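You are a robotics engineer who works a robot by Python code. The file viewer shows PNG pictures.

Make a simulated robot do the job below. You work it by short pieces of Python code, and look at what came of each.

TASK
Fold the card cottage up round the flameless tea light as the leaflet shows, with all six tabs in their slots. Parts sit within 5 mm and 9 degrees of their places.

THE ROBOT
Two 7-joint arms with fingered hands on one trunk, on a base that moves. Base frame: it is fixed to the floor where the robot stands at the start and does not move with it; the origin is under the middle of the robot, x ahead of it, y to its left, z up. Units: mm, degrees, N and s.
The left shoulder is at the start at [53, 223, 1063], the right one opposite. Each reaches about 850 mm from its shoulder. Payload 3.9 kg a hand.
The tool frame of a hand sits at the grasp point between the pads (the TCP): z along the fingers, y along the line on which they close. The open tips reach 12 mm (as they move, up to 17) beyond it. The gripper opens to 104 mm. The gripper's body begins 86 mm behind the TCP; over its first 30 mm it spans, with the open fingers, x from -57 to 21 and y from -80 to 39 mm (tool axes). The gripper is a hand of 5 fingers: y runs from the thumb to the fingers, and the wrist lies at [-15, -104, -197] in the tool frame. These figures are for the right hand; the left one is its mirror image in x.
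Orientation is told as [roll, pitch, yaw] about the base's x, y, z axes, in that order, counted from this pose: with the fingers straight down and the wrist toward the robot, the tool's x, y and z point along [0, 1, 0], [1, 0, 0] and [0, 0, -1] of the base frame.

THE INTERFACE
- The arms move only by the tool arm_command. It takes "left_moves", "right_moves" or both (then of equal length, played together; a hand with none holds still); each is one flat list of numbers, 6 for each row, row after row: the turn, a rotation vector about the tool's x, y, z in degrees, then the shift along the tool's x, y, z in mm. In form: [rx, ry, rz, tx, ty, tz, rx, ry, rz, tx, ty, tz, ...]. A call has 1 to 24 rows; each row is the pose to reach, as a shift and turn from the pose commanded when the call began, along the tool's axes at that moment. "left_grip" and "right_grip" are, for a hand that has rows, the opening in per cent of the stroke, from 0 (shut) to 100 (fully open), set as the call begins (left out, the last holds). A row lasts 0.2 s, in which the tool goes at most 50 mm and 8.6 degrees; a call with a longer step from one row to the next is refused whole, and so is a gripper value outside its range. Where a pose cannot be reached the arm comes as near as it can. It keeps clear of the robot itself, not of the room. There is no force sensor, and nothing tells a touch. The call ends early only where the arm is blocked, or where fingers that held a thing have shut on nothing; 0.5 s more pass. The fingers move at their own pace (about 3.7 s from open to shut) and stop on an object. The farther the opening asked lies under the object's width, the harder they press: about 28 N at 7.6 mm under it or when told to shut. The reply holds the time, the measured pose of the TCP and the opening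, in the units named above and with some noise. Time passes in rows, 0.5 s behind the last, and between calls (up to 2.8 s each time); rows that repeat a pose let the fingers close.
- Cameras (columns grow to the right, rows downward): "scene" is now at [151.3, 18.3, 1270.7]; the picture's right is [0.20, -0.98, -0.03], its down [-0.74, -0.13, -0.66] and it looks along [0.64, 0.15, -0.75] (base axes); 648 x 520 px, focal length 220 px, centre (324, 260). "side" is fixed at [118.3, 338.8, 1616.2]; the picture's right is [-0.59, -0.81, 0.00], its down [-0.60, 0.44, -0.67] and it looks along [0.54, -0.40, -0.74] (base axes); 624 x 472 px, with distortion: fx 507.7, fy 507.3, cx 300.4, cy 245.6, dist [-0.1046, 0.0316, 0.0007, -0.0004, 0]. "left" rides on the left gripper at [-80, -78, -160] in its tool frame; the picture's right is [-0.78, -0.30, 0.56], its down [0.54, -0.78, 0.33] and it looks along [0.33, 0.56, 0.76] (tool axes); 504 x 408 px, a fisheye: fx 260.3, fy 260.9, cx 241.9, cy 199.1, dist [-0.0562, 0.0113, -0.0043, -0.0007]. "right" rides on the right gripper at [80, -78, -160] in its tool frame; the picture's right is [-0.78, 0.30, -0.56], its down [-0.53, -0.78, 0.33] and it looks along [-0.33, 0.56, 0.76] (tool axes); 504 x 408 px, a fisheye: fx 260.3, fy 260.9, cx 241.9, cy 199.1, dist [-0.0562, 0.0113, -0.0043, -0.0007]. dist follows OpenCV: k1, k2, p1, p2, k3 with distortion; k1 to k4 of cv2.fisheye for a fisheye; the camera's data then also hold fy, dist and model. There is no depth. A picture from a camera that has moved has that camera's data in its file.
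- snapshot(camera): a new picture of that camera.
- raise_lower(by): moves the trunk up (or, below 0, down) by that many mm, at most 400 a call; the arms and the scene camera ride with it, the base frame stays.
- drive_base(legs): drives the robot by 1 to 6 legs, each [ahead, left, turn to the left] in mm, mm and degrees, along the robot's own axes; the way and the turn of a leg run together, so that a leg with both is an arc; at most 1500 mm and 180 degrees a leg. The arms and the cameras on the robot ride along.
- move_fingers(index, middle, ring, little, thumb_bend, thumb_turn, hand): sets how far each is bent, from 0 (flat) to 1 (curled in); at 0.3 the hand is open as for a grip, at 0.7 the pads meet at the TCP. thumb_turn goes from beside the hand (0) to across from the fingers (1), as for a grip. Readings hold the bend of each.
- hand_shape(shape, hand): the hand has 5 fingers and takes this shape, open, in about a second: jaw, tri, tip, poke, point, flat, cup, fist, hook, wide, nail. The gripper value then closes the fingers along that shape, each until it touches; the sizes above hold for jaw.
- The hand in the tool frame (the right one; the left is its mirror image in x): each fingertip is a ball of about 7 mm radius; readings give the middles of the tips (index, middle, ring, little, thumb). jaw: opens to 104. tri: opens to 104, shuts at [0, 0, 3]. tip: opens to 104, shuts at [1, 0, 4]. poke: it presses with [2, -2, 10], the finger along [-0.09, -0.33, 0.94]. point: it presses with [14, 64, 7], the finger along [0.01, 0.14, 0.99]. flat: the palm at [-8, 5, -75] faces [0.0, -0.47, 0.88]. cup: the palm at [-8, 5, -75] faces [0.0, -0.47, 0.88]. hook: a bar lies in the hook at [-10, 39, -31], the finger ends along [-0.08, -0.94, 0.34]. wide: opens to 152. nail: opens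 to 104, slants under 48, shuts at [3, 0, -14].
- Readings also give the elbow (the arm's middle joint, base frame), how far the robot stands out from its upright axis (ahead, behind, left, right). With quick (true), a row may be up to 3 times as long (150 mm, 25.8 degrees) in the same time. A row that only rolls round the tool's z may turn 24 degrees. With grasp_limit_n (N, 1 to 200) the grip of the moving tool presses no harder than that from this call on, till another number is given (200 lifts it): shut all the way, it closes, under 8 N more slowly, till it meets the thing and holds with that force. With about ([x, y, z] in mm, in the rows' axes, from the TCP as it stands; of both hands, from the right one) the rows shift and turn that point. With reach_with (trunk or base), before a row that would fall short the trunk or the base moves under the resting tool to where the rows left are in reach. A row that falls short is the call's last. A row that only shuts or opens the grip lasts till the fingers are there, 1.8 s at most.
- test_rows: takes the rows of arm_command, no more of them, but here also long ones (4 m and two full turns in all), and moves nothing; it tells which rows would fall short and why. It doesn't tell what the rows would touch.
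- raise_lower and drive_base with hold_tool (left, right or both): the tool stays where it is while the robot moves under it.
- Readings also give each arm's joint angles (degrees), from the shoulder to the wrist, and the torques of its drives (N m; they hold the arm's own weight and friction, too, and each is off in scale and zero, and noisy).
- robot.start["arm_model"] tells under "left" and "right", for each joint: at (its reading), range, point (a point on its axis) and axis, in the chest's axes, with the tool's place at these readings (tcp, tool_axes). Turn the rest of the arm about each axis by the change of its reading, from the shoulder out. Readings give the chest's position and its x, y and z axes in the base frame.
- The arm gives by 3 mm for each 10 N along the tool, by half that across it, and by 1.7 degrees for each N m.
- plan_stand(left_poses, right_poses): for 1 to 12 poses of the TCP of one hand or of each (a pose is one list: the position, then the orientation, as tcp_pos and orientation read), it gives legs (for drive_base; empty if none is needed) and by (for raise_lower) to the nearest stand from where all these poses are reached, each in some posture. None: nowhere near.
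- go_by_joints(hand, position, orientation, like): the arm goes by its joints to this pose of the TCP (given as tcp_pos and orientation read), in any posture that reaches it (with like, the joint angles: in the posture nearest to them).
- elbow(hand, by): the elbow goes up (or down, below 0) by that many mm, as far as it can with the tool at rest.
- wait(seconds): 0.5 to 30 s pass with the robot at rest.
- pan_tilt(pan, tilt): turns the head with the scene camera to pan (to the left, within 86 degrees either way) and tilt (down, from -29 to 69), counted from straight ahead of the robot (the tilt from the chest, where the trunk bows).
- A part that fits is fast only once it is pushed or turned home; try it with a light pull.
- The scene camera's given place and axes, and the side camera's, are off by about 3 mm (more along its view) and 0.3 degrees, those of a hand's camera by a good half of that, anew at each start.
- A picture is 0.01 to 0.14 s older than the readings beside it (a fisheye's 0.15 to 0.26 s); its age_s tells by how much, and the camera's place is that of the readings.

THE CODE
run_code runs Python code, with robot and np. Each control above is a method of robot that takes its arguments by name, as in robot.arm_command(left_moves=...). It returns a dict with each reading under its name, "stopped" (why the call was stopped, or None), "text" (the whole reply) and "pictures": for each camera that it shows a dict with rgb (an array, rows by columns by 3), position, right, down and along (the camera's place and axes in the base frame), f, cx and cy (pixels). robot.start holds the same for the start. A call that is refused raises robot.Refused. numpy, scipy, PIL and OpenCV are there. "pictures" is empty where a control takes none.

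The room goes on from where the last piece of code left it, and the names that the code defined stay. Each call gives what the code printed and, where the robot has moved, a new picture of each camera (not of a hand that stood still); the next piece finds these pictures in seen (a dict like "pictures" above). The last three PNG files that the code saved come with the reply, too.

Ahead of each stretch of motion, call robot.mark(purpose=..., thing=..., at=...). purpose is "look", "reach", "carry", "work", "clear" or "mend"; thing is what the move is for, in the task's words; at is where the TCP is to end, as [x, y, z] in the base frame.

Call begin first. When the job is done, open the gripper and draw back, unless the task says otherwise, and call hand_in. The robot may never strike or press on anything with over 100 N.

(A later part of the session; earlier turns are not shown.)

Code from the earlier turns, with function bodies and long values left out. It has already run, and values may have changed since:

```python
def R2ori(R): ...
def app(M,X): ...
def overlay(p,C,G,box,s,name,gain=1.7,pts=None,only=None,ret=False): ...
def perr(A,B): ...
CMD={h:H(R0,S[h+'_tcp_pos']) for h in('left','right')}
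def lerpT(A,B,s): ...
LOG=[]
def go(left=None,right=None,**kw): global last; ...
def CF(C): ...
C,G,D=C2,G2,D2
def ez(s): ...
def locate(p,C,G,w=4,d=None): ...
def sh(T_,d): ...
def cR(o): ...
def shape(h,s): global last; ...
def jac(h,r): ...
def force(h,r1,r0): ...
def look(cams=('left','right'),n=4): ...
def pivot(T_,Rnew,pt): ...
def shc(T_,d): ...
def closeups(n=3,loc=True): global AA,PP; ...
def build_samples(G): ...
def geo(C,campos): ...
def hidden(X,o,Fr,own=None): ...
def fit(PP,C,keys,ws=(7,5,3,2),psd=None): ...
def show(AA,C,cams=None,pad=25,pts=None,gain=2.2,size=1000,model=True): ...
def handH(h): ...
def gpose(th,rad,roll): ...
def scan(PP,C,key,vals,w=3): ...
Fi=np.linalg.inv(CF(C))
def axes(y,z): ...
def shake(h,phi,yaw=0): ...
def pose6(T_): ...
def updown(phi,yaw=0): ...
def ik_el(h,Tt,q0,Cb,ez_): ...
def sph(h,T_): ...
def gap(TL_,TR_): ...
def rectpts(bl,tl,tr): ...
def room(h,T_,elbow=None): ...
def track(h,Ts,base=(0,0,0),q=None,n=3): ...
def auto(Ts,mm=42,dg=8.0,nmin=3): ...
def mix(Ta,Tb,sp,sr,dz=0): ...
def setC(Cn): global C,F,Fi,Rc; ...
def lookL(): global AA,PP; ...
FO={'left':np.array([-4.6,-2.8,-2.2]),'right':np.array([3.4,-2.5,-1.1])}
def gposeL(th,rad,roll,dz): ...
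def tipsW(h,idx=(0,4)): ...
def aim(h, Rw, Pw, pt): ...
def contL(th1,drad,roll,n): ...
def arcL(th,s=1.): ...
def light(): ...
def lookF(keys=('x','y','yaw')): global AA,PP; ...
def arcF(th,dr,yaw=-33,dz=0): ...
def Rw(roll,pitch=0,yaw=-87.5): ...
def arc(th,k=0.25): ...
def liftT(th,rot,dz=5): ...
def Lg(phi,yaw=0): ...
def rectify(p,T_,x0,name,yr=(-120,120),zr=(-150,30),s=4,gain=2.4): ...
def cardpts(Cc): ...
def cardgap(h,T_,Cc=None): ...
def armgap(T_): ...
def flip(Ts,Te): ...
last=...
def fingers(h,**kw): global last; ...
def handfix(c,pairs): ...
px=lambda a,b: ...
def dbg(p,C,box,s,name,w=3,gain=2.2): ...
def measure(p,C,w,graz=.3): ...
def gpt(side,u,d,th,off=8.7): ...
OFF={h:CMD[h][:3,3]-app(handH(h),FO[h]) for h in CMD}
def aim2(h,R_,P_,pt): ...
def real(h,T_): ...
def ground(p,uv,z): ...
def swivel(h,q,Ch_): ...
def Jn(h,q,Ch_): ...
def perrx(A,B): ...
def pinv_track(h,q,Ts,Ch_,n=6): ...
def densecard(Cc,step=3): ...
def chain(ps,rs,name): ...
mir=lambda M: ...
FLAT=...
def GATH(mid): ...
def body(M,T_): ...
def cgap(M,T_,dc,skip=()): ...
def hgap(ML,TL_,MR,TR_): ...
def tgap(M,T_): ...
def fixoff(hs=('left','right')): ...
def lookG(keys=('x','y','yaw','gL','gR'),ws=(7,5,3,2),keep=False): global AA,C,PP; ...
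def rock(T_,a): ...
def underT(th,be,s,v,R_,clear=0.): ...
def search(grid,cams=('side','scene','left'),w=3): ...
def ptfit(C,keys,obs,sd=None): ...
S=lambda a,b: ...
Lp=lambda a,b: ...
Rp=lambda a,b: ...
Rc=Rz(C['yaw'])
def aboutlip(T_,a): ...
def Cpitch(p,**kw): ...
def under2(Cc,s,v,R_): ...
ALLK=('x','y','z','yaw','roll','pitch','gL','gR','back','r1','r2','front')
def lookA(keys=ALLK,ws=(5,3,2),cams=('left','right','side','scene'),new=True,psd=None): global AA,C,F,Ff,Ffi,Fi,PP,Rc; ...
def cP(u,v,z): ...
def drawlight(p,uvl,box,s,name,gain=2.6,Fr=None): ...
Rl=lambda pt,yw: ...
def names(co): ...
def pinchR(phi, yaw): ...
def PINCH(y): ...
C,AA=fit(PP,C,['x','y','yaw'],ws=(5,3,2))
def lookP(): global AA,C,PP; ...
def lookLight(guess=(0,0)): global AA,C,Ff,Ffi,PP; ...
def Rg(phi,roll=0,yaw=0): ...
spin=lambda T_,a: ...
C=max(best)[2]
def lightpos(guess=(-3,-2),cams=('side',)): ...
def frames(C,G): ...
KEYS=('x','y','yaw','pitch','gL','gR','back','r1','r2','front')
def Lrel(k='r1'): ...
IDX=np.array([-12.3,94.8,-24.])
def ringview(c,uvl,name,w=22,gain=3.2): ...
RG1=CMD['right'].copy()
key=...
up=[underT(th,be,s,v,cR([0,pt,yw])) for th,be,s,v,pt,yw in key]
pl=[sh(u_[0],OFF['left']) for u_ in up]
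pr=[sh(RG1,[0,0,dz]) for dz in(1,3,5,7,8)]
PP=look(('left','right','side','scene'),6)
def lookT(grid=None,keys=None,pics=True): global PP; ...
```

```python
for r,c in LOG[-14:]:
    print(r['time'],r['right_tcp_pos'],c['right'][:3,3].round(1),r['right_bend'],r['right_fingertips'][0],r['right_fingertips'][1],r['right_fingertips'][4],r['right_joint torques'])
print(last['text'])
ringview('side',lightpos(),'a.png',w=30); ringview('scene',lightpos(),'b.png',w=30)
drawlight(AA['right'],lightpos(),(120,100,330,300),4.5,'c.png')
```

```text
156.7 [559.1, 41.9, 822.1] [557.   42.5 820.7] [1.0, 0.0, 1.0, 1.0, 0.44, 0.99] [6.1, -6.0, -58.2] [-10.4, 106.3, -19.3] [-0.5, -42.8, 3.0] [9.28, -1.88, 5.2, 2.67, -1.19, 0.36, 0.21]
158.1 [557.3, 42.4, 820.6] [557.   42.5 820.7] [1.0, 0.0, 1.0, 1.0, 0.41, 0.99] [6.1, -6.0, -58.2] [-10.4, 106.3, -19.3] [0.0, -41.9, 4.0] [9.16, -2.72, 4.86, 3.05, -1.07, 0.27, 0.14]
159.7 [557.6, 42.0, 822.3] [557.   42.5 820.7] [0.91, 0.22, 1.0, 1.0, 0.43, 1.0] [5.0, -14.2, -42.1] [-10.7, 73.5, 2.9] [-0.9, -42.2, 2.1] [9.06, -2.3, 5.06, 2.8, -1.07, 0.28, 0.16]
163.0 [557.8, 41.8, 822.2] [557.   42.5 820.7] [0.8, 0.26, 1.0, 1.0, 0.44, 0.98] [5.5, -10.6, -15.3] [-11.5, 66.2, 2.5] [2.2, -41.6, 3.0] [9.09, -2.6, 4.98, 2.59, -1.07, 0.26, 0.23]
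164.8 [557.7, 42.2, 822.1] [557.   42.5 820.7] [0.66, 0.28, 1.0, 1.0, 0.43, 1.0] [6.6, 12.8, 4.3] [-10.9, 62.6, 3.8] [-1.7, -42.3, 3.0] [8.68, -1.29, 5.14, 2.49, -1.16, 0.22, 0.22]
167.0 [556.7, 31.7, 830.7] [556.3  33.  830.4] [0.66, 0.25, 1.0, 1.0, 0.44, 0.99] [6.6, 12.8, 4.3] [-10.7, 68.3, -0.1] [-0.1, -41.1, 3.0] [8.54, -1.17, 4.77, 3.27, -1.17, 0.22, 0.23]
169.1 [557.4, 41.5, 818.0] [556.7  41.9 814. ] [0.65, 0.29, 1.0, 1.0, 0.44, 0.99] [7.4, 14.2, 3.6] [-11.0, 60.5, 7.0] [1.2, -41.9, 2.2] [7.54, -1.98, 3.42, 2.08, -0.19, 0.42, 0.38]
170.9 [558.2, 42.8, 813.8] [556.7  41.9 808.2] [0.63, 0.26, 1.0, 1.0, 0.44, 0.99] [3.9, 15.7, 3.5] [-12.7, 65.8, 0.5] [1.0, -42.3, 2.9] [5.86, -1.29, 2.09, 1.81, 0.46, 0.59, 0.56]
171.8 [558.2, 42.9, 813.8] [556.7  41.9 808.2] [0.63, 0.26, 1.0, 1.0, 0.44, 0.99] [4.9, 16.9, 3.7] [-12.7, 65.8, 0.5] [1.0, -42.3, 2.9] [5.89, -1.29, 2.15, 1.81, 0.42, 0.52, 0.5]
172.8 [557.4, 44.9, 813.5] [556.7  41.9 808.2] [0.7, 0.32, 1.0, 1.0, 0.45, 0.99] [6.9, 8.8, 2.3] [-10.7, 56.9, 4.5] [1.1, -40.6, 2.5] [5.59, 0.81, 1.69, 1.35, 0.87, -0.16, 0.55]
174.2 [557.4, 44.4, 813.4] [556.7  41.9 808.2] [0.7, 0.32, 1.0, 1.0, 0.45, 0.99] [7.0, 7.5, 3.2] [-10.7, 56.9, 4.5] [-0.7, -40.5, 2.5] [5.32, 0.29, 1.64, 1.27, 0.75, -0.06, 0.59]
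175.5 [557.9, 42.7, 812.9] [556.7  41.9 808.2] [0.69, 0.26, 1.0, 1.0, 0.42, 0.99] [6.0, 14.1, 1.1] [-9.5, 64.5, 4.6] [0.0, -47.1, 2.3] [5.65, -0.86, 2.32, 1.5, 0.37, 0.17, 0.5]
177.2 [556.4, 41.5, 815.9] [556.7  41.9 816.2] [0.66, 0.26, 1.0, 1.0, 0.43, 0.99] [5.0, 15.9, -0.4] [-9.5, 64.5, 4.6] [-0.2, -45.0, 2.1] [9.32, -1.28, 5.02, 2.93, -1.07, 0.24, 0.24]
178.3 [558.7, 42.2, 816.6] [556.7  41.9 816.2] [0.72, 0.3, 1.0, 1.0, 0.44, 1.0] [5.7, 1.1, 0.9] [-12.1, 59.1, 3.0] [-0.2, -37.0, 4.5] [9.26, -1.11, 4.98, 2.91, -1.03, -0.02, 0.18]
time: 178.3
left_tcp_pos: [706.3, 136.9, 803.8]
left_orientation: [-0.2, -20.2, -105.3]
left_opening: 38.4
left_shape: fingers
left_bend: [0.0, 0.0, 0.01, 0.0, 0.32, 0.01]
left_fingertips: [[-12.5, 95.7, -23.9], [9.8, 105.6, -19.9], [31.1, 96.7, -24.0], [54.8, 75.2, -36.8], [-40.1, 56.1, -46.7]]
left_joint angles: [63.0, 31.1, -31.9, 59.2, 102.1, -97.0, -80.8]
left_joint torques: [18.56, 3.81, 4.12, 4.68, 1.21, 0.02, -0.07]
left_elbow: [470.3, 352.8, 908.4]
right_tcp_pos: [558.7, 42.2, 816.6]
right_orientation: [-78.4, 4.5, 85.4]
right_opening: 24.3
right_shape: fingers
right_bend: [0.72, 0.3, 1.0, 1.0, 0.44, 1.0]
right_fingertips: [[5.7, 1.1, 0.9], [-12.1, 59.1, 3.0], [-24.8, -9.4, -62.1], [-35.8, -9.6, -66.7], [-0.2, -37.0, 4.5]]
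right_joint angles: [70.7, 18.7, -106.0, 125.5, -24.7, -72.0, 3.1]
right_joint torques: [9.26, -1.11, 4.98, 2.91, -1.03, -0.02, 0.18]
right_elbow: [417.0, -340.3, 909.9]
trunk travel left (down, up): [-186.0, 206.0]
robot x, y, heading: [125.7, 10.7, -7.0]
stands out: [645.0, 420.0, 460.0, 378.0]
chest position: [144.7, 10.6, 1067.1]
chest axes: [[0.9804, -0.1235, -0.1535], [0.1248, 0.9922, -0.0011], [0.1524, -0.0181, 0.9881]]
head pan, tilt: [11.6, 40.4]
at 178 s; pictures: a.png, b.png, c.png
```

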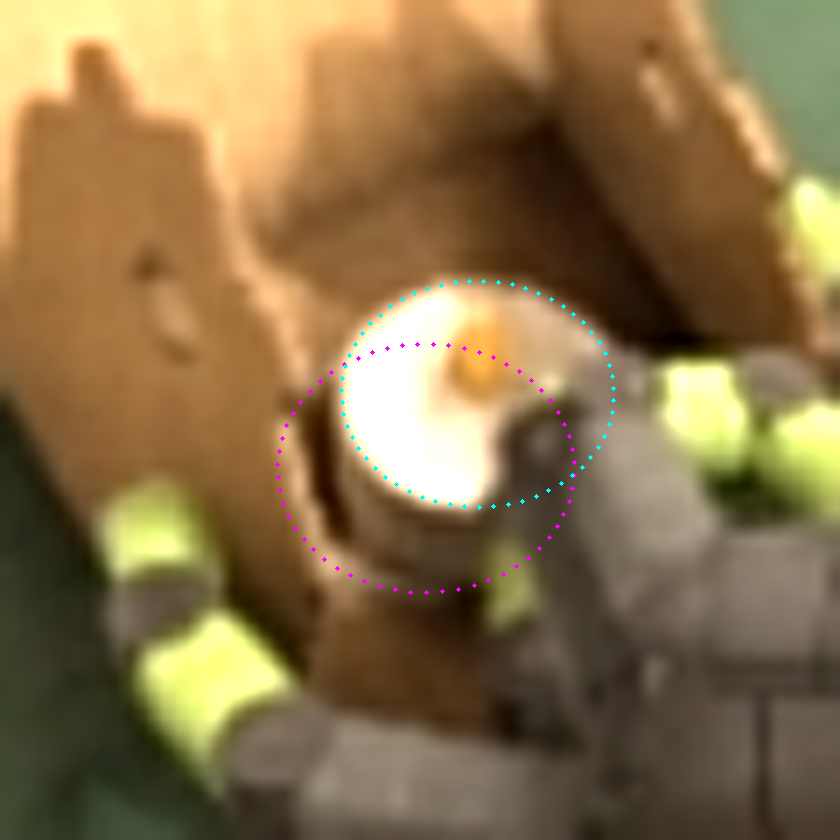

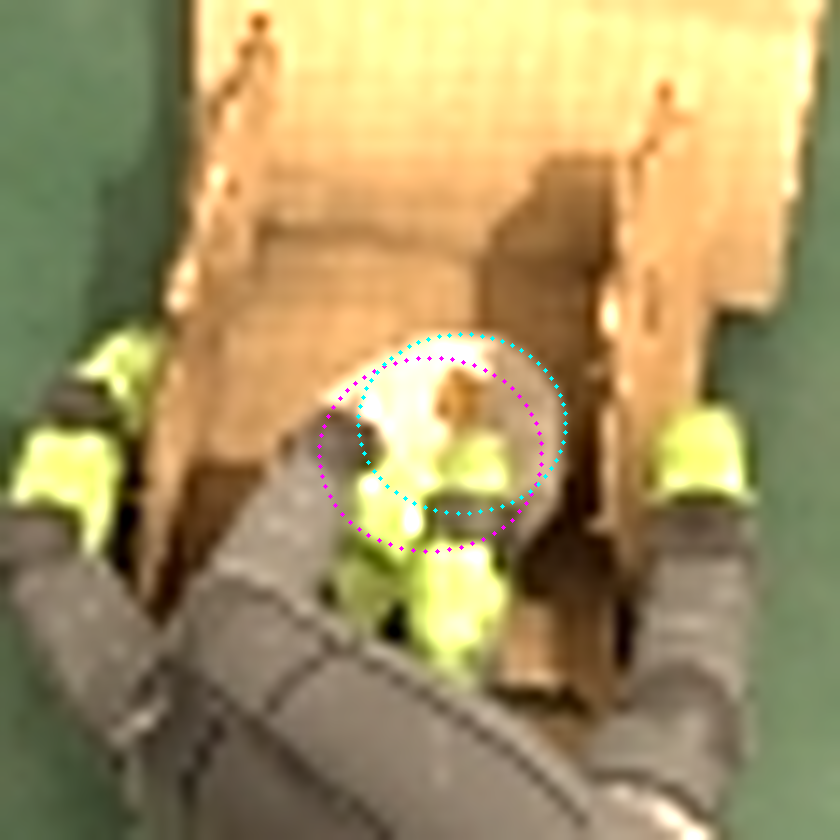

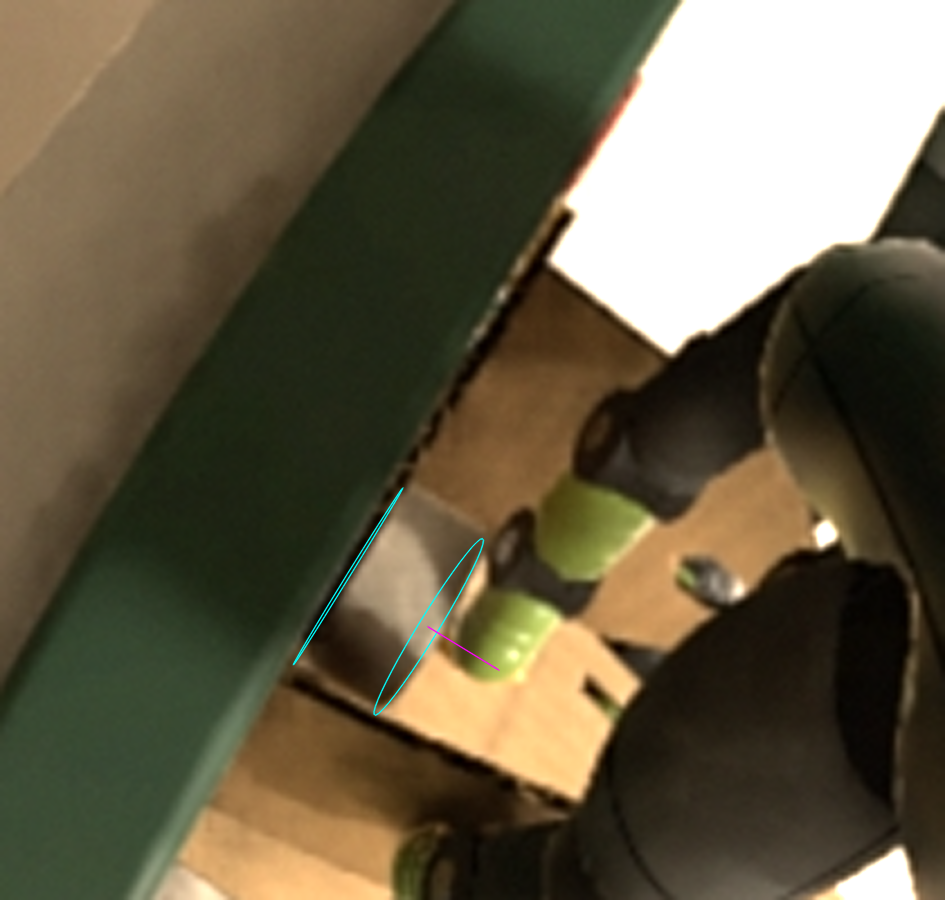

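```python
robot.mark(purpose='work',thing='gables of the card cottage',at=[float(x) for x in CMD['right'][:3,3]])
FL=[]
def fing(h='right',**kw):
    FL.append((last['time'],kw)); return fingers(h,**kw)
fing(index=0.693,middle=0.305,thumb_bend=0.437)
PP=look(('left','right','side','scene'),4)
search({'gL':[84,87,90,93,96,99,102],'gR':[84,87,90,93,96,99,102]})
lookA(ALLK,new=False); print(lightpos())
```

```text
t 179.2 stopped None
right tcp [558.8, 41.8, 816.3] [-78.4, 4.3, 85.3] err [ 2.09 -0.12  0.15  0.29 -0.04 -0.31] open 40.0
   q [70.7, 18.8, -106.0, 125.5, -24.7, -72.0, 3.1] tau [8.94, -1.47, 4.98, 2.72, -1.15, 0.06, 0.14]
   bend [0.7, 0.31, 1.0, 1.0, 0.43, 0.99] tips [[6.0, 8.4, 3.4], [-10.8, 58.4, 4.4], [-24.8, -9.4, -62.1], [-35.8, -9.6, -66.7], [1.3, -46.2, 3.1]]
[(473, (96, 84)), (465, (96, 87)), (462, (96, 90)), (458, (99, 84))]
{'x': (577.5, 0.5), 'y': (48.0, 0.3), 'z': (788.1, 0.6), 'yaw': (-6.6, 0.1), 'roll': (0.2, 0.1), 'pitch': (-2.5, 0.2), 'gL': (93.1, 0.4), 'gR': (86.1, 0.3), 'back': (61.6, 0.7), 'r1': (1.0, 1.5), 'r2': (0.5, 1.6), 'front': (-1.3, 1.8)} {'left': 81, 'right': 130, 'side': 196, 'scene': 150} rms 0.23
left [-0.3 -5.2  5.4 -0.2  0.3  0. ] idx/mid/thumb in floor [[93.0, 24.2, 70.8], [113.4, 10.2, 69.6], [73.1, 73.0, 79.2]]
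right [-0.2  2.9  4.9  0.2  0.  -0.3] idx/mid/thumb in floor [[-19.3, -0.3, 23.7], [-16.0, 50.9, 35.7], [-16.5, -54.3, 32.6]]
[-3.67 -6.25]
at 179 s; pictures: scene, right, side, a.png, b.png, c.png
```

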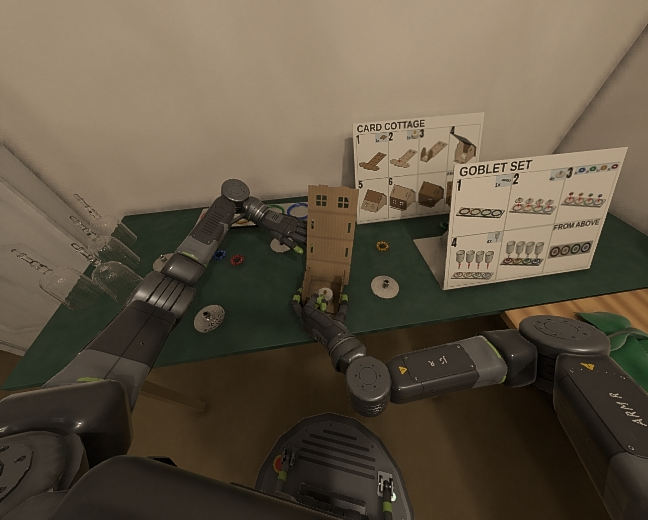

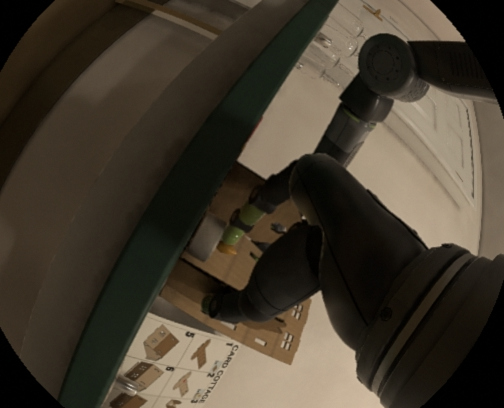

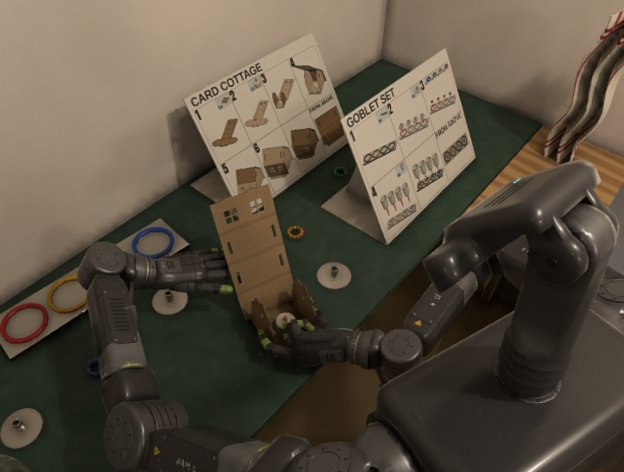

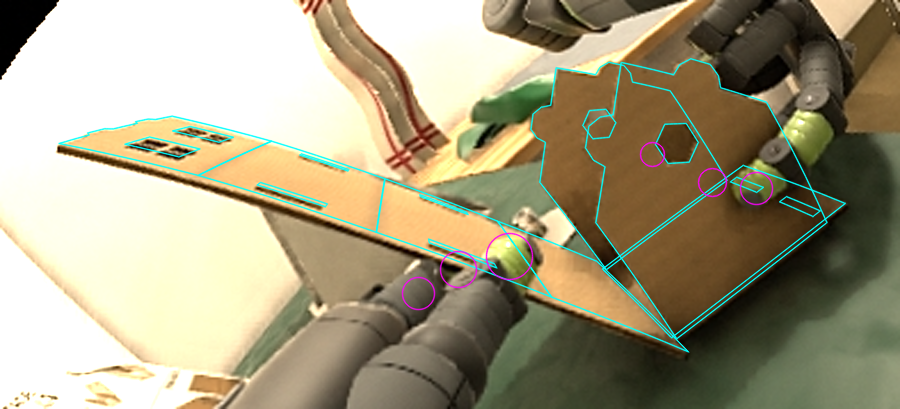

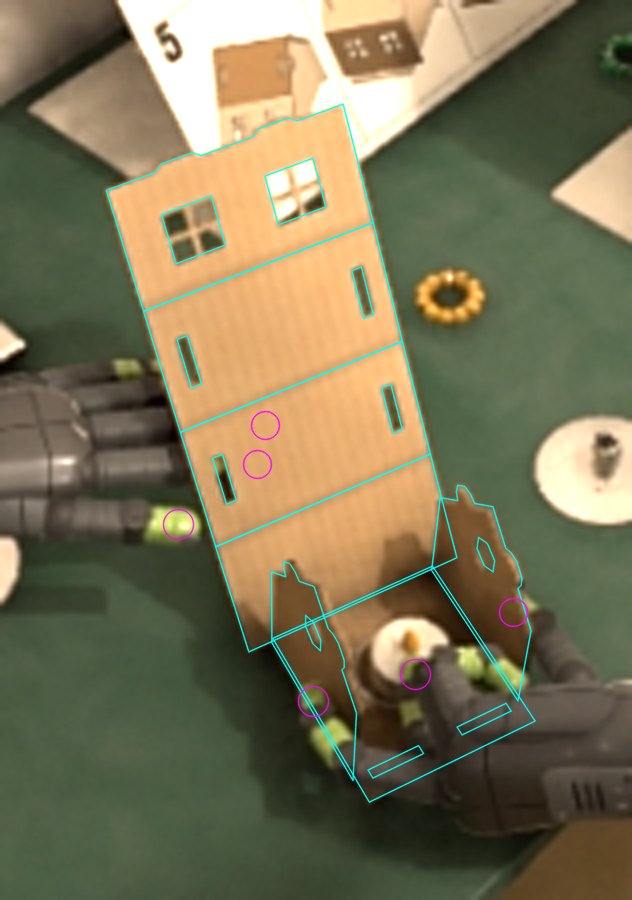

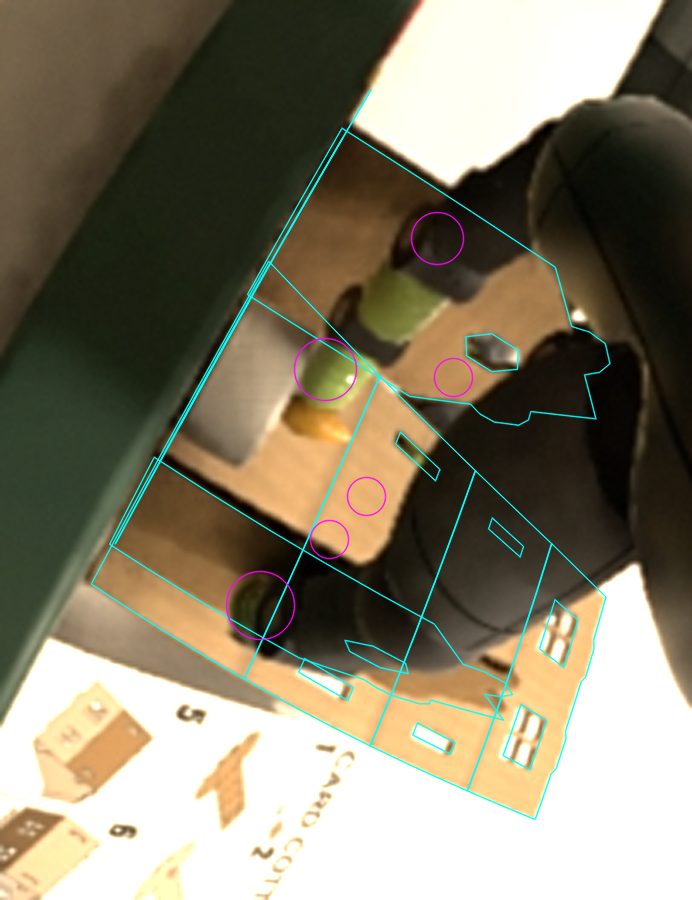

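```python
R_a=CMD['right'].copy()
T1=sh(R_a,(0,0,-4.5)); T2=shc(T1,(0,2.8,-0.5))
robot.mark(purpose='work',thing='gables and tea light of the card cottage',at=[float(x) for x in T2[:3,3]])
go(right=[lerpT(R_a,T1,.6),lerpT(T1,T2,.1),lerpT(T1,T2,.6),T2])
PP=look(('left','right','side','scene'),4)
C.update(pitch=0,roll=0,z=785.8,back=64)
search({'gL':[84,87,90,93,96],'gR':[84,87,90,93],'y':[C['y'],C['y']+2.5]})
lookA(ALLK,new=False); print(lightpos())
```

```text
t 180.6 stopped None
left tcp [706.0, 136.7, 803.7] [-0.2, -20.3, -105.3] err [-1.07 -0.61  2.87 -0.24  0.26  0.2 ] open 38.4
   q [63.0, 31.0, -31.9, 59.0, 102.1, -97.1, -80.9] tau [19.13, 3.2, 4.1, 4.27, 1.23, 0.0, -0.08]
   bend [0.0, 0.0, 0.01, 0.0, 0.32, 0.01] tips [[-12.5, 95.7, -23.9], [9.8, 105.6, -19.9], [31.1, 96.7, -24.0], [54.8, 75.2, -36.8], [-40.1, 56.1, -46.7]]
right tcp [559.7, 43.1, 814.3] [-78.7, 4.2, 85.2] err [ 2.67 -1.6   3.15  0.37 -0.35 -0.39] open 31.6
   q [70.2, 18.2, -106.1, 124.7, -25.4, -71.9, 3.2] tau [6.76, -2.12, 3.44, 1.69, -0.13, 0.55, 0.44]
   bend [0.7, 0.3, 1.0, 1.0, 0.44, 1.0] tips [[5.9, 7.0, 3.4], [-10.7, 59.5, 4.5], [-24.8, -9.4, -62.1], [-35.8, -9.6, -66.7], [0.0, -40.0, 3.4]]
[(410, (84, 87, np.float64(48.0110177499707))), (405, (84, 84, np.float64(48.0110177499707))), (401, (84, 90, np.float64(48.0110177499707))), (400, (84, 93, np.float64(48.0110177499707)))]
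{'x': (576.9, 0.7), 'y': (48.3, 0.4), 'z': (785.1, 0.7), 'yaw': (-6.4, 0.1), 'roll': (0.0, 0.1), 'pitch': (0.3, 0.2), 'gL': (86.7, 0.5), 'gR': (97.7, 0.9), 'back': (65.5, 0.8), 'r1': (0.4, 1.5), 'r2': (0.4, 1.6), 'front': (-0.7, 1.8)} {'left': 75, 'right': 130, 'side': 147, 'scene': 144} rms 0.23
left [ 0.3 -4.   5.4 -0.3  0.3  0. ] idx/mid/thumb in floor [[90.6, 24.6, 78.5], [110.9, 10.5, 78.2], [70.5, 73.4, 86.1]]
right [-0.4  2.4  7.1  0.4 -0.4 -0.5] idx/mid/thumb in floor [[-19.8, 0.4, 23.2], [-16.9, 54.0, 35.4], [-17.6, -46.0, 32.4]]
[-3.49 -5.52]
at 181 s; pictures: scene, right, side, a.png, b.png, c.png
```

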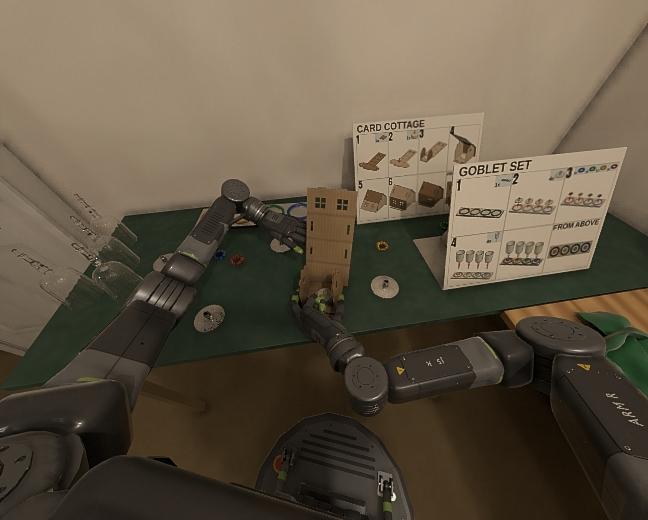

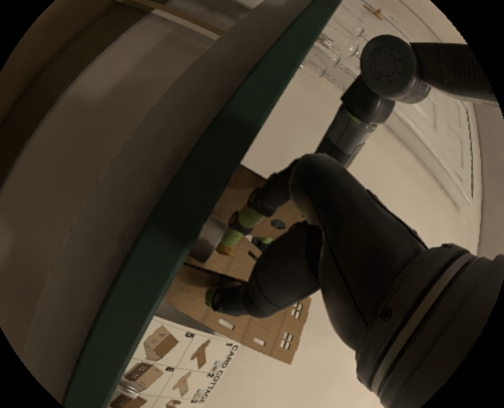

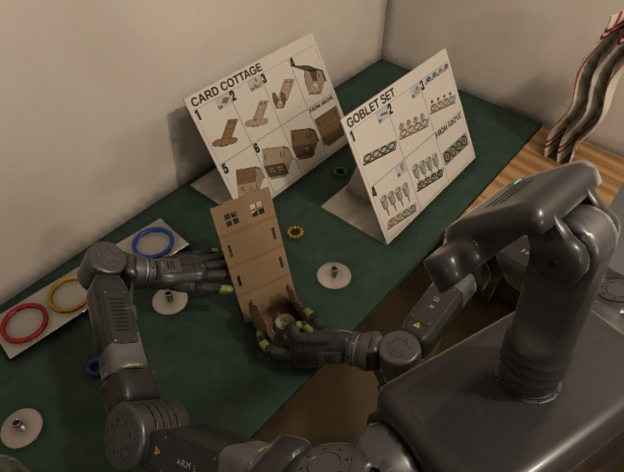

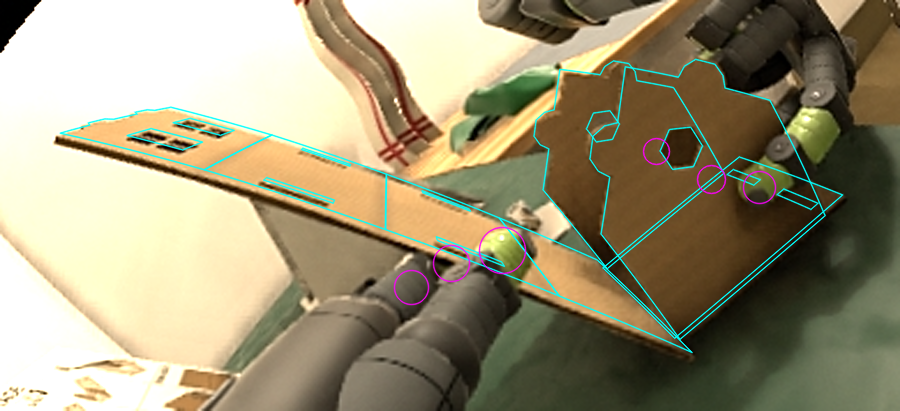

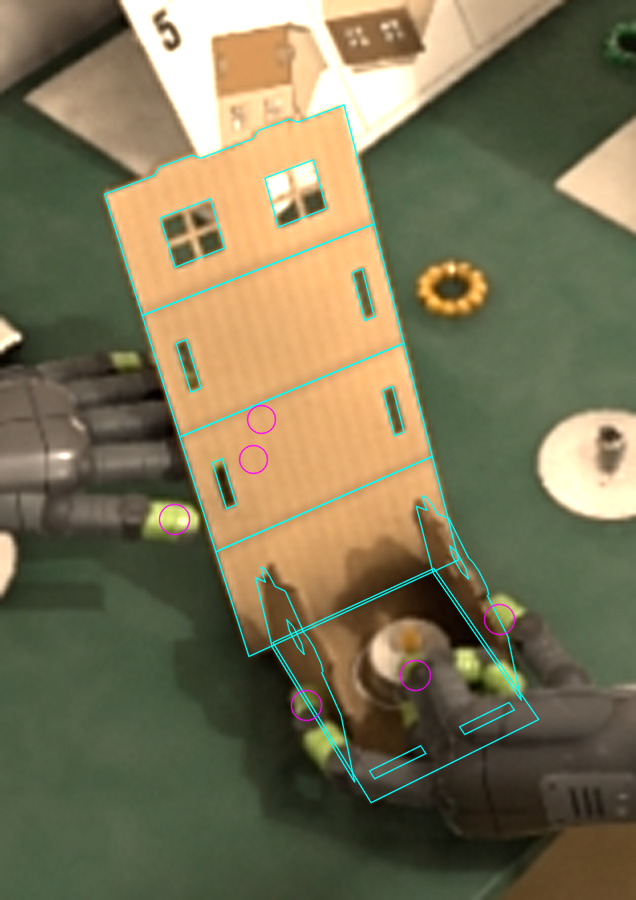

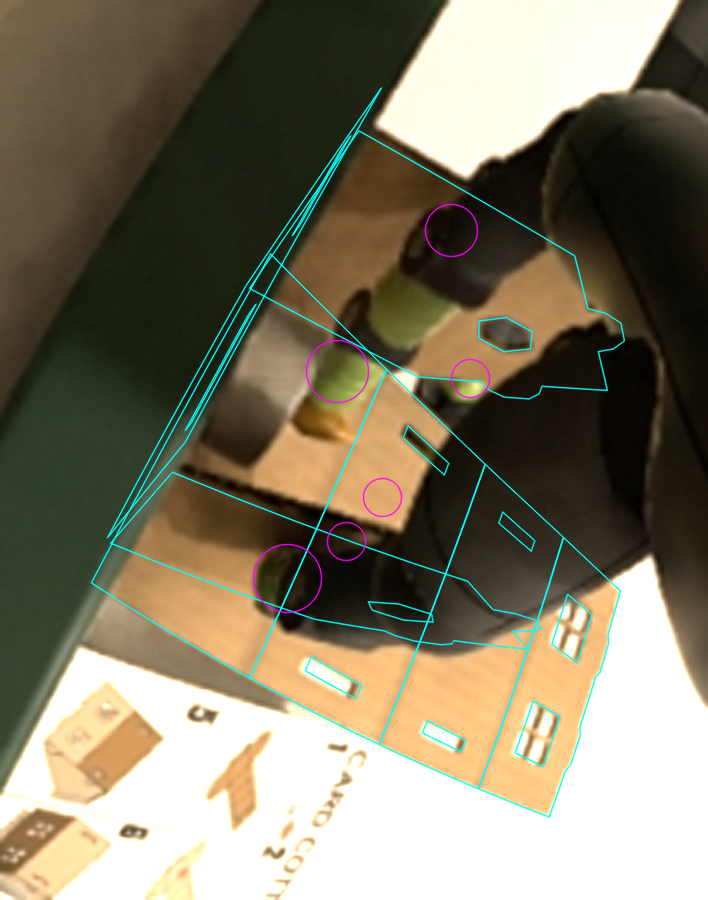

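```python
fing(index=0.655,thumb_bend=0.431)
PP=look(('left','right','side','scene'),4)
search({'gL':[84,87,90,93,96],'gR':[84,87,90,93,96]})
lookA(ALLK,new=False); print(lightpos())
```

```text
t 181.6 stopped None
right tcp [559.9, 43.5, 814.5] [-78.7, 4.2, 85.2] err [ 2.87 -1.2   3.35  0.37 -0.35 -0.39] open 43.8
   q [70.2, 18.2, -106.0, 124.6, -25.5, -71.8, 3.3] tau [7.12, -1.06, 3.06, 1.99, -0.03, 0.54, 0.52]
   bend [0.62, 0.3, 1.0, 1.0, 0.44, 0.98] tips [[5.9, 16.0, 5.7], [-9.7, 59.7, 3.9], [-24.8, -9.4, -62.1], [-35.8, -9.6, -66.7], [0.8, -42.3, 3.8]]
[(412, (84, 87)), (409, (84, 96)), (406, (84, 84)), (403, (84, 93))]
{'x': (576.6, 0.7), 'y': (48.3, 0.4), 'z': (785.3, 0.7), 'yaw': (-6.4, 0.1), 'roll': (0.0, 0.1), 'pitch': (0.3, 0.2), 'gL': (86.8, 0.5), 'gR': (97.1, 0.7), 'back': (64.8, 0.7), 'r1': (1.3, 1.4), 'r2': (-0.2, 1.6), 'front': (0.4, 1.8)} {'left': 78, 'right': 128, 'side': 149, 'scene': 144} rms 0.22
left [-0.2 -4.4  5.7 -0.2  0.3  0. ] idx/mid/thumb in floor [[90.6, 24.2, 78.4], [110.9, 10.1, 78.1], [70.5, 73.1, 86.1]]
right [-0.1  2.9  7.7  0.4 -0.4 -0.5] idx/mid/thumb in floor [[-17.1, 9.9, 22.5], [-17.1, 54.6, 35.0], [-16.6, -47.9, 32.1]]
[-3.21  2.67]
at 182 s; pictures: scene, right, side, a.png, b.png, c.png
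```

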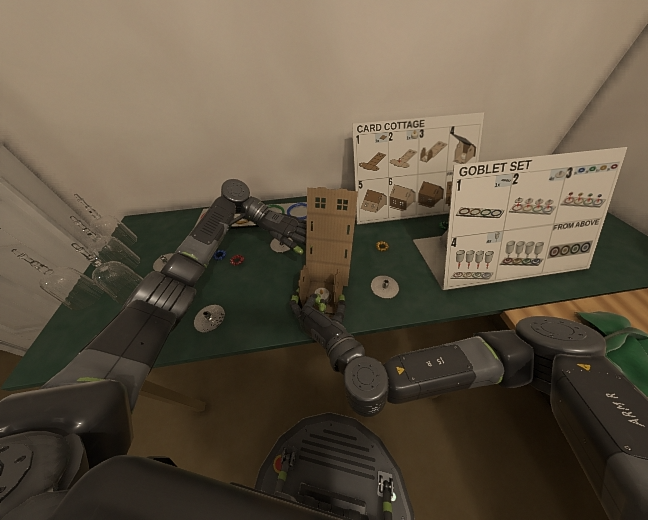

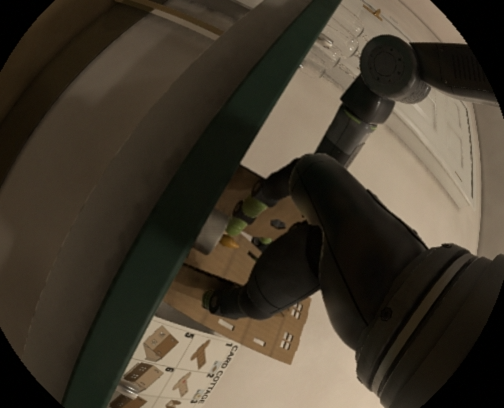

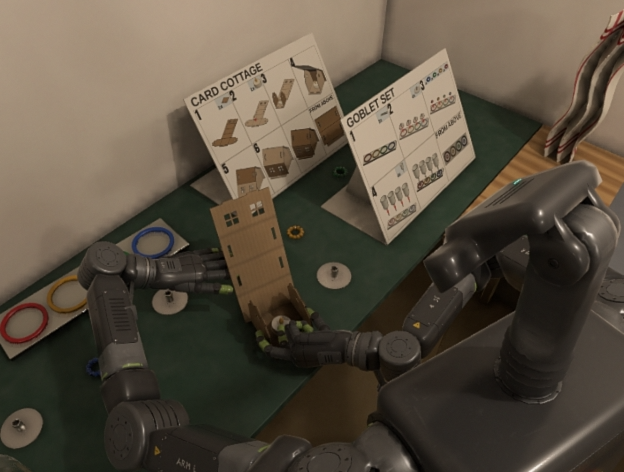

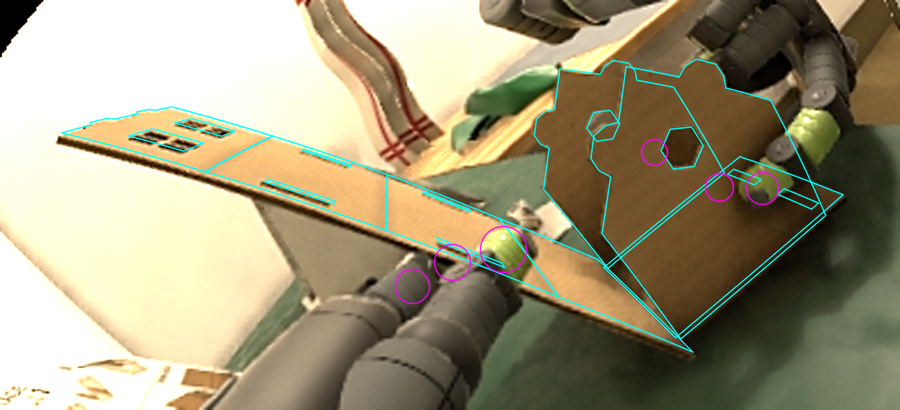

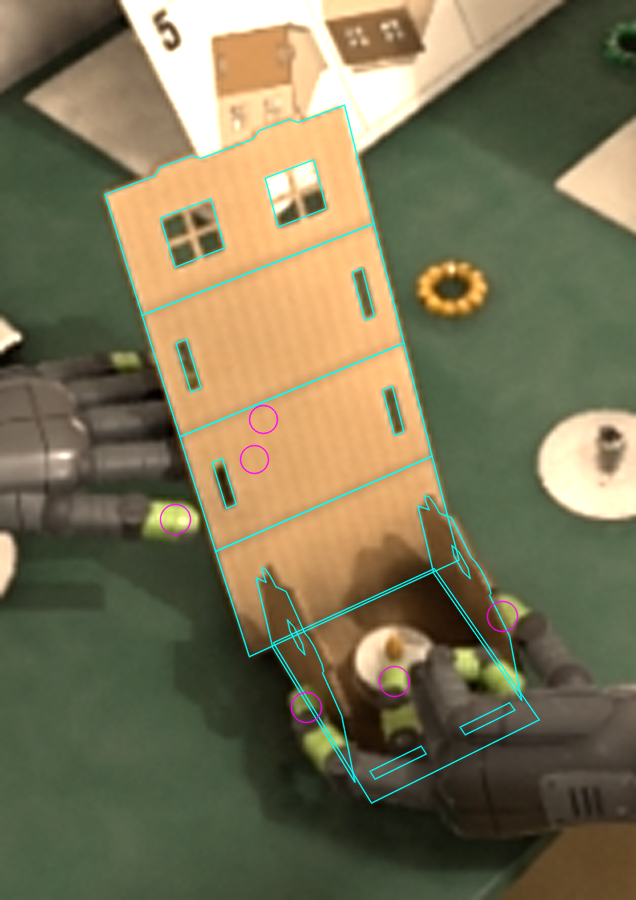

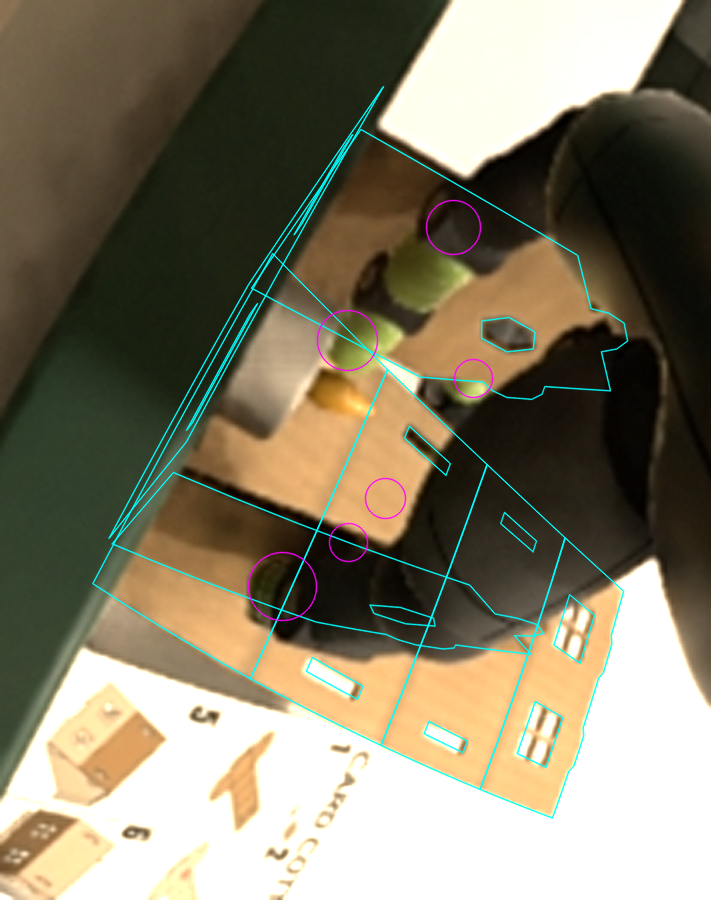

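```python
fixoff(('left',)); print(OFF, IDX, FO); Lrel()
C.update(pitch=0.,roll=0.,z=785.57)
print('now',R2ori(Rc.T@CMD['left'][:3,:3]))
Cs=dict(C); 
for th,be,s,v,o in[(65,1,31,24,(0,-20,-99)),(75,2,40,24,(0,-20,-99)),(86,3,48,24,(0,-20,-99)),(90,12,47,24,(0,-17,-99)),(90,24,45,24,(0,-13,-99)),(90,35,43,24,(0,-9,-99)),(90,45,41,24,(0,-7,-99))]:
    C.update(gL=90,gR=90)
    T,g,off,gt=underT(th,be,s,v,cR(o)); print(th,be,T[:3,3].round(1),g,off,gt,app(Fi,app(T,IDX)).round(1))
C=Cs; print(real('left',CMD['left'])[:3,3])
for m in FLAT: print(m)
```

```text
{'left': array([ 3.72, -0.15, -6.8 ]), 'right': array([ 1.54, -0.38, -3.18])} [-12.3  94.8 -24. ] {'left': array([-4.6, -2.8, -2.2]), 'right': array([ 3.4, -2.5, -1.1])}
L tips in r1 [[30.6, 24.2, -9.5], [38.5, 10.1, -28.2], [48.4, 16.3, -48.5], [29.5, 73.1, 11.9]]
now [  0.   -20.   -99.21]
65 1 [700.  137.2 810.6] (-0.0, 'idx0', 'r1') 6.7 (11.9, 'thumb0', 'r1') [88.1 24.  80. ]
75 2 [687.6 138.5 825.9] (0.0, 'idx0', 'r1') 7.2 (11.3, 'thumb0', 'r1') [75.5 24.  95.3]
86 3 [669.1 140.6 838.3] (-0.0, 'idx0', 'r1') 7.9 (10.0, 'thumb0', 'r1') [ 56.9  24.  107.7]
90 12 [655.7 144.8 842.7] (0.0, 'idx0', 'r1') 8.7 (7.4, 'thumb0', 'r2') [ 42.7  24.  107.8]
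90 24 [648.2 149.  845.8] (-0.0, 'idx0', 'r1') 9.4 (4.3, 'thumb0', 'r2') [ 34.3  24.  104.9]
90 35 [642.3 152.5 848.1] (0.0, 'idx0', 'r1') 10.1 (2.8, 'thumb0', 'r2') [ 27.6  24.  101. ]
90 45 [637.6 154.3 846.7] (-0.0, 'idx0', 'r1') 10.6 (4.6, 'thumb0', 'r2') [22.5 24.  96.5]
[703.35 137.46 807.63]
(array([ -5.,  22., -75.]), np.float64(15.0), 'palmI0')
(array([ -2.4,   8.6, -83. ]), np.float64(16.8), 'palmI0')
(array([  0.2,  -4.8, -91. ]), np.float64(18.6), 'palmI0')
(array([  2.8, -18.2, -99. ]), np.float64(20.4), 'palmI0')
(array([   5.4,  -31.6, -107. ]), np.float64(22.200000000000003), 'palmI0')
(array([   8.,  -45., -115.]), np.float64(24.0), 'palmI0')
(array([   8.,  -45., -115.]), np.float64(24.0), 'palmI1')
(array([   9.4,  -50. , -123. ]), np.float64(26.800000000000004), 'palmI1')
(array([  10.8,  -55. , -131. ]), np.float64(29.6), 'palmI1')
(array([  12.2,  -60. , -139. ]), np.float64(32.400000000000006), 'palmI1')
(array([  13.6,  -65. , -147. ]), np.float64(35.2), 'palmI1')
(array([  15.,  -70., -155.]), np.float64(38.0), 'palmI1')
(array([ 15.,  24., -75.]), np.float64(15.0), 'palmM0')
(array([ 15. ,  10.2, -83. ]), np.float64(16.8), 'palmM0')
(array([ 15. ,  -3.6, -91. ]), np.float64(18.6), 'palmM0')
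(array([ 15. , -17.4, -99. ]), np.float64(20.4), 'palmM0')
(array([  15. ,  -31.2, -107. ]), np.float64(22.200000000000003), 'palmM0')
(array([  15.,  -45., -115.]), np.float64(24.0), 'palmM0')
(array([ 40.,  15., -78.]), np.float64(15.0), 'palmL0')
(array([ 37. ,   3. , -85.4]), np.float64(16.8), 'palmL0')
(array([ 34. ,  -9. , -92.8]), np.float64(18.6), 'palmL0')
(array([  31. ,  -21. , -100.2]), np.float64(20.4), 'palmL0')
(array([  28. ,  -33. , -107.6]), np.float64(22.200000000000003), 'palmL0')
(array([  25.,  -45., -115.]), np.float64(24.0), 'palmL0')
(array([  15.,  -70., -155.]), np.float64(40.0), 'wrist0')
(array([  15. ,  -76.8, -163.4]), np.float64(43.6), 'wrist0')
(array([  15. ,  -83.6, -171.8]), np.float64(47.2), 'wrist0')
(array([  15. ,  -90.4, -180.2]), np.float64(50.8), 'wrist0')
(array([  15. ,  -97.2, -188.6]), np.float64(54.400000000000006), 'wrist0')
(array([  15., -104., -197.]), np.float64(58.0), 'wrist0')
(array([ -30.,  -82., -172.]), np.float64(12.0), 'cam0')
(array([ -38. ,  -82.6, -172. ]), np.float64(12.400000000000002), 'cam0')
(array([ -46. ,  -83.2, -172. ]), np.float64(12.8), 'cam0')
(array([ -54. ,  -83.8, -172. ]), np.float64(13.200000000000001), 'cam0')
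(array([ -62. ,  -84.4, -172. ]), np.float64(13.600000000000001), 'cam0')
(array([ -70.,  -85., -172.]), np.float64(14.0), 'cam0')
(array([ -70.,  -85., -172.]), np.float64(14.0), 'cam1')
(array([ -73. ,  -85.6, -172.2]), np.float64(16.400000000000002), 'cam1')
(array([ -76. ,  -86.2, -172.4]), np.float64(18.8), 'cam1')
(array([ -79. ,  -86.8, -172.6]), np.float64(21.2), 'cam1')
(array([ -82. ,  -87.4, -172.8]), np.float64(23.6), 'cam1')
(array([ -85.,  -88., -173.]), np.float64(26.0), 'cam1')
(array([-11.5,  94.3, -20.5]), np.float64(7.5), 'idx0')
(array([-11.  ,  87.84, -26.  ]), np.float64(7.9), 'idx0')
(array([-10.5 ,  81.38, -31.5 ]), np.float64(8.3), 'idx0')
(array([-10.  ,  74.92, -37.  ]), np.float64(8.7), 'idx0')
(array([ -9.5 ,  68.46, -42.5 ]), np.float64(9.1), 'idx0')
(array([ -9.,  62., -48.]), np.float64(9.5), 'idx0')
(array([ -9.,  62., -48.]), np.float64(9.5), 'idx1')
(array([ -8.2,  54.6, -53.4]), np.float64(9.8), 'idx1')
(array([ -7.4,  47.2, -58.8]), np.float64(10.100000000000001), 'idx1')
(array([ -6.6,  39.8, -64.2]), np.float64(10.4), 'idx1')
(array([ -5.8,  32.4, -69.6]), np.float64(10.7), 'idx1')
(array([ -5.,  25., -75.]), np.float64(11.0), 'idx1')
(array([ 10.2, 105.4, -19.1]), np.float64(7.5), 'mid0')
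(array([ 10.36,  97.92, -24.68]), np.float64(7.9), 'mid0')
(array([ 10.52,  90.44, -30.26]), np.float64(8.3), 'mid0')
(array([ 10.68,  82.96, -35.84]), np.float64(8.7), 'mid0')
(array([ 10.84,  75.48, -41.42]), np.float64(9.1), 'mid0')
(array([ 11.,  68., -47.]), np.float64(9.5), 'mid0')
(array([ 11.,  68., -47.]), np.float64(9.5), 'mid1')
(array([ 11.2,  60. , -52.4]), np.float64(9.8), 'mid1')
(array([ 11.4,  52. , -57.8]), np.float64(10.100000000000001), 'mid1')
(array([ 11.6,  44. , -63.2]), np.float64(10.4), 'mid1')
(array([ 11.8,  36. , -68.6]), np.float64(10.7), 'mid1')
(array([ 12.,  28., -74.]), np.float64(11.0), 'mid1')
(array([ 31. ,  96.7, -24. ]), np.float64(7.5), 'ring0')
(array([ 30.6 ,  89.76, -29.2 ]), np.float64(7.9), 'ring0')
(array([ 30.2 ,  82.82, -34.4 ]), np.float64(8.3), 'ring0')
(array([ 29.8 ,  75.88, -39.6 ]), np.float64(8.7), 'ring0')
(array([ 29.4 ,  68.94, -44.8 ]), np.float64(9.1), 'ring0')
(array([ 29.,  62., -50.]), np.float64(9.5), 'ring0')
(array([ 29.,  62., -50.]), np.float64(9.5), 'ring1')
(array([ 28.8,  54.6, -55.2]), np.float64(9.8), 'ring1')
(array([ 28.6,  47.2, -60.4]), np.float64(10.100000000000001), 'ring1')
(array([ 28.4,  39.8, -65.6]), np.float64(10.4), 'ring1')
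(array([ 28.2,  32.4, -70.8]), np.float64(10.7), 'ring1')
(array([ 28.,  25., -76.]), np.float64(11.0), 'ring1')
(array([ 54.8,  75.2, -36.8]), np.float64(7.0), 'lit0')
(array([ 53.44,  69.76, -41.04]), np.float64(7.4), 'lit0')
(array([ 52.08,  64.32, -45.28]), np.float64(7.800000000000001), 'lit0')
(array([ 50.72,  58.88, -49.52]), np.float64(8.2), 'lit0')
(array([ 49.36,  53.44, -53.76]), np.float64(8.6), 'lit0')
(array([ 48.,  48., -58.]), np.float64(9.0), 'lit0')
(array([ 48.,  48., -58.]), np.float64(9.0), 'lit1')
(array([ 47. ,  42. , -62.2]), np.float64(9.2), 'lit1')
(array([ 46. ,  36. , -66.4]), np.float64(9.399999999999999), 'lit1')
(array([ 45. ,  30. , -70.6]), np.float64(9.6), 'lit1')
(array([ 44. ,  24. , -74.8]), np.float64(9.799999999999999), 'lit1')
(array([ 43.,  18., -79.]), np.float64(10.0), 'lit1')
(array([-40.3,  56.4, -46.7]), np.float64(8.0), 'thumb0')
(array([-39.64,  49.12, -50.56]), np.float64(8.4), 'thumb0')
(array([-38.98,  41.84, -54.42]), np.float64(8.8), 'thumb0')
(array([-38.32,  34.56, -58.28]), np.float64(9.2), 'thumb0')
(array([-37.66,  27.28, -62.14]), np.float64(9.6), 'thumb0')
(array([-37.,  20., -66.]), np.float64(10.0), 'thumb0')
(array([-37.,  20., -66.]), np.float64(10.0), 'thumb1')
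(array([-32.6,  10. , -71.2]), np.float64(11.0), 'thumb1')
(array([-28.2,   0. , -76.4]), np.float64(12.0), 'thumb1')
(array([-23.8, -10. , -81.6]), np.float64(13.0), 'thumb1')
(array([-19.4, -20. , -86.8]), np.float64(14.0), 'thumb1')
(array([-15., -30., -92.]), np.float64(15.0), 'thumb1')
at 182 s; pictures: none, as the robot has not moved
```

```python
def LT(th,be,s,v,o,off=9.5,k='r1',**kw):
    Fr=frames(dict(C,back=th,r1=be,pitch=0.,roll=0.,z=785.57,**kw),G)[k]
    return aim2('left',cR(o),app(Fr,[s,v,-off]),IDX)
print(perr(LT(65.3,1,30.6,24.2,(0,-20,-99.2)),CMD['left']))
n=6; e=ez(np.arange(1,n+1)/n)
Ls=[LT(65+18*x,1+2*x,31+21*x,24.2+1.8*x,(0,-20,-99)) for x in e]
R_b=CMD['right'].copy(); T2=shc(R_b,(0,-1.8,-1.5))
robot.mark(purpose='work',thing='back wall of the card cottage',at=[float(x) for x in Ls[-1][:3,3]])
fing(thumb_bend=0.424)
go(left=Ls,right=[lerpT(R_b,T2,min(1,(i+1)/2)) for i in range(n)])
PP=look(('left','right','side','scene'),4)
C.update(back=83,r1=3,gL=90,gR=90)
search({'back':[77,80,83,86],'r1':[0,3,6]}); search({'gL':[84,87,90,93,96],'gR':[84,87,90,93,96]})
lookA(ALLK,new=False); print(lightpos()); Lrel()
```

```text
[-1.06 -0.44  1.67  0.   -0.    0.01]
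t 182.6 stopped None
right tcp [558.1, 45.0, 814.1] [-78.7, 4.2, 85.3] err [ 1.07  0.3   2.95  0.37 -0.35 -0.29] open 36.1
   q [70.2, 18.2, -106.0, 124.6, -25.5, -71.7, 3.3] tau [7.18, -0.72, 3.14, 2.33, 0.06, 0.09, 0.4]
   bend [0.7, 0.32, 1.0, 1.0, 0.43, 1.0] tips [[5.7, 5.7, 3.2], [-12.3, 57.2, 2.7], [-24.8, -9.4, -62.1], [-35.8, -9.6, -66.7], [-1.6, -44.1, 2.3]]
t 184.2 stopped None
left tcp [679.7, 140.4, 836.9] [-0.2, -20.1, -105.3] err [-0.75 -1.21  2.34 -0.05  0.21 -0.01] open 38.4
   q [60.5, 35.0, -29.3, 70.6, 104.6, -97.3, -72.8] tau [17.64, 4.34, 4.62, 4.05, 1.39, 0.16, -0.09]
   bend [0.0, 0.0, 0.01, 0.0, 0.32, 0.01] tips [[-12.2, 96.4, -23.2], [9.8, 105.6, -19.9], [31.1, 96.7, -24.0], [54.8, 75.2, -36.8], [-40.1, 56.1, -46.7]]
right tcp [558.4, 43.6, 813.1] [-78.9, 4.1, 85.3] err [ 1.57  0.69  3.45  0.45 -0.56 -0.28] open 36.3
   q [70.1, 18.5, -106.1, 124.7, -25.9, -71.6, 3.4] tau [5.43, 0.07, 1.91, 1.7, 0.59, 0.1, 0.56]
   bend [0.7, 0.32, 1.0, 1.0, 0.43, 1.0] tips [[5.9, 7.2, 3.1], [-12.3, 57.2, 2.7], [-24.8, -9.4, -62.1], [-35.8, -9.6, -66.7], [-1.3, -44.2, 2.3]]
[(364, (80, 3)), (361, (83, 0)), (358, (77, 6)), (344, (80, 6))]
[(390, (96, 87)), (390, (84, 87)), (389, (84, 96)), (387, (84, 93))]
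{'x': (575.4, 0.7), 'y': (47.0, 0.4), 'z': (786.2, 0.7), 'yaw': (-6.1, 0.1), 'roll': (0.1, 0.1), 'pitch': (-0.1, 0.2), 'gL': (89.0, 0.4), 'gR': (97.8, 0.8), 'back': (80.3, 0.9), 'r1': (3.0, 1.6), 'r2': (1.0, 1.5), 'front': (-1.7, 1.6)} {'left': 90, 'right': 100, 'side': 141, 'scene': 143} rms 0.25
left [ 1.5 -6.   4.9 -0.3  0.1 -0.2] idx/mid/thumb in floor [[67.2, 24.5, 109.4], [87.3, 11.3, 109.5], [47.3, 74.5, 117.4]]
right [-1.2  3.8 10.   0.5 -0.7 -0.3] idx/mid/thumb in floor [[-19.5, 1.7, 23.7], [-17.6, 52.9, 37.9], [-17.7, -49.0, 34.6]]
[-3.23 -4.11]
L tips in r1 [[51.4, 24.5, -7.1], [53.9, 11.3, -27.0], [57.2, 17.4, -49.4], [57.0, 74.5, 13.7]]
at 184 s; pictures: scene, right, left, side, a.png, b.png, c.png
```

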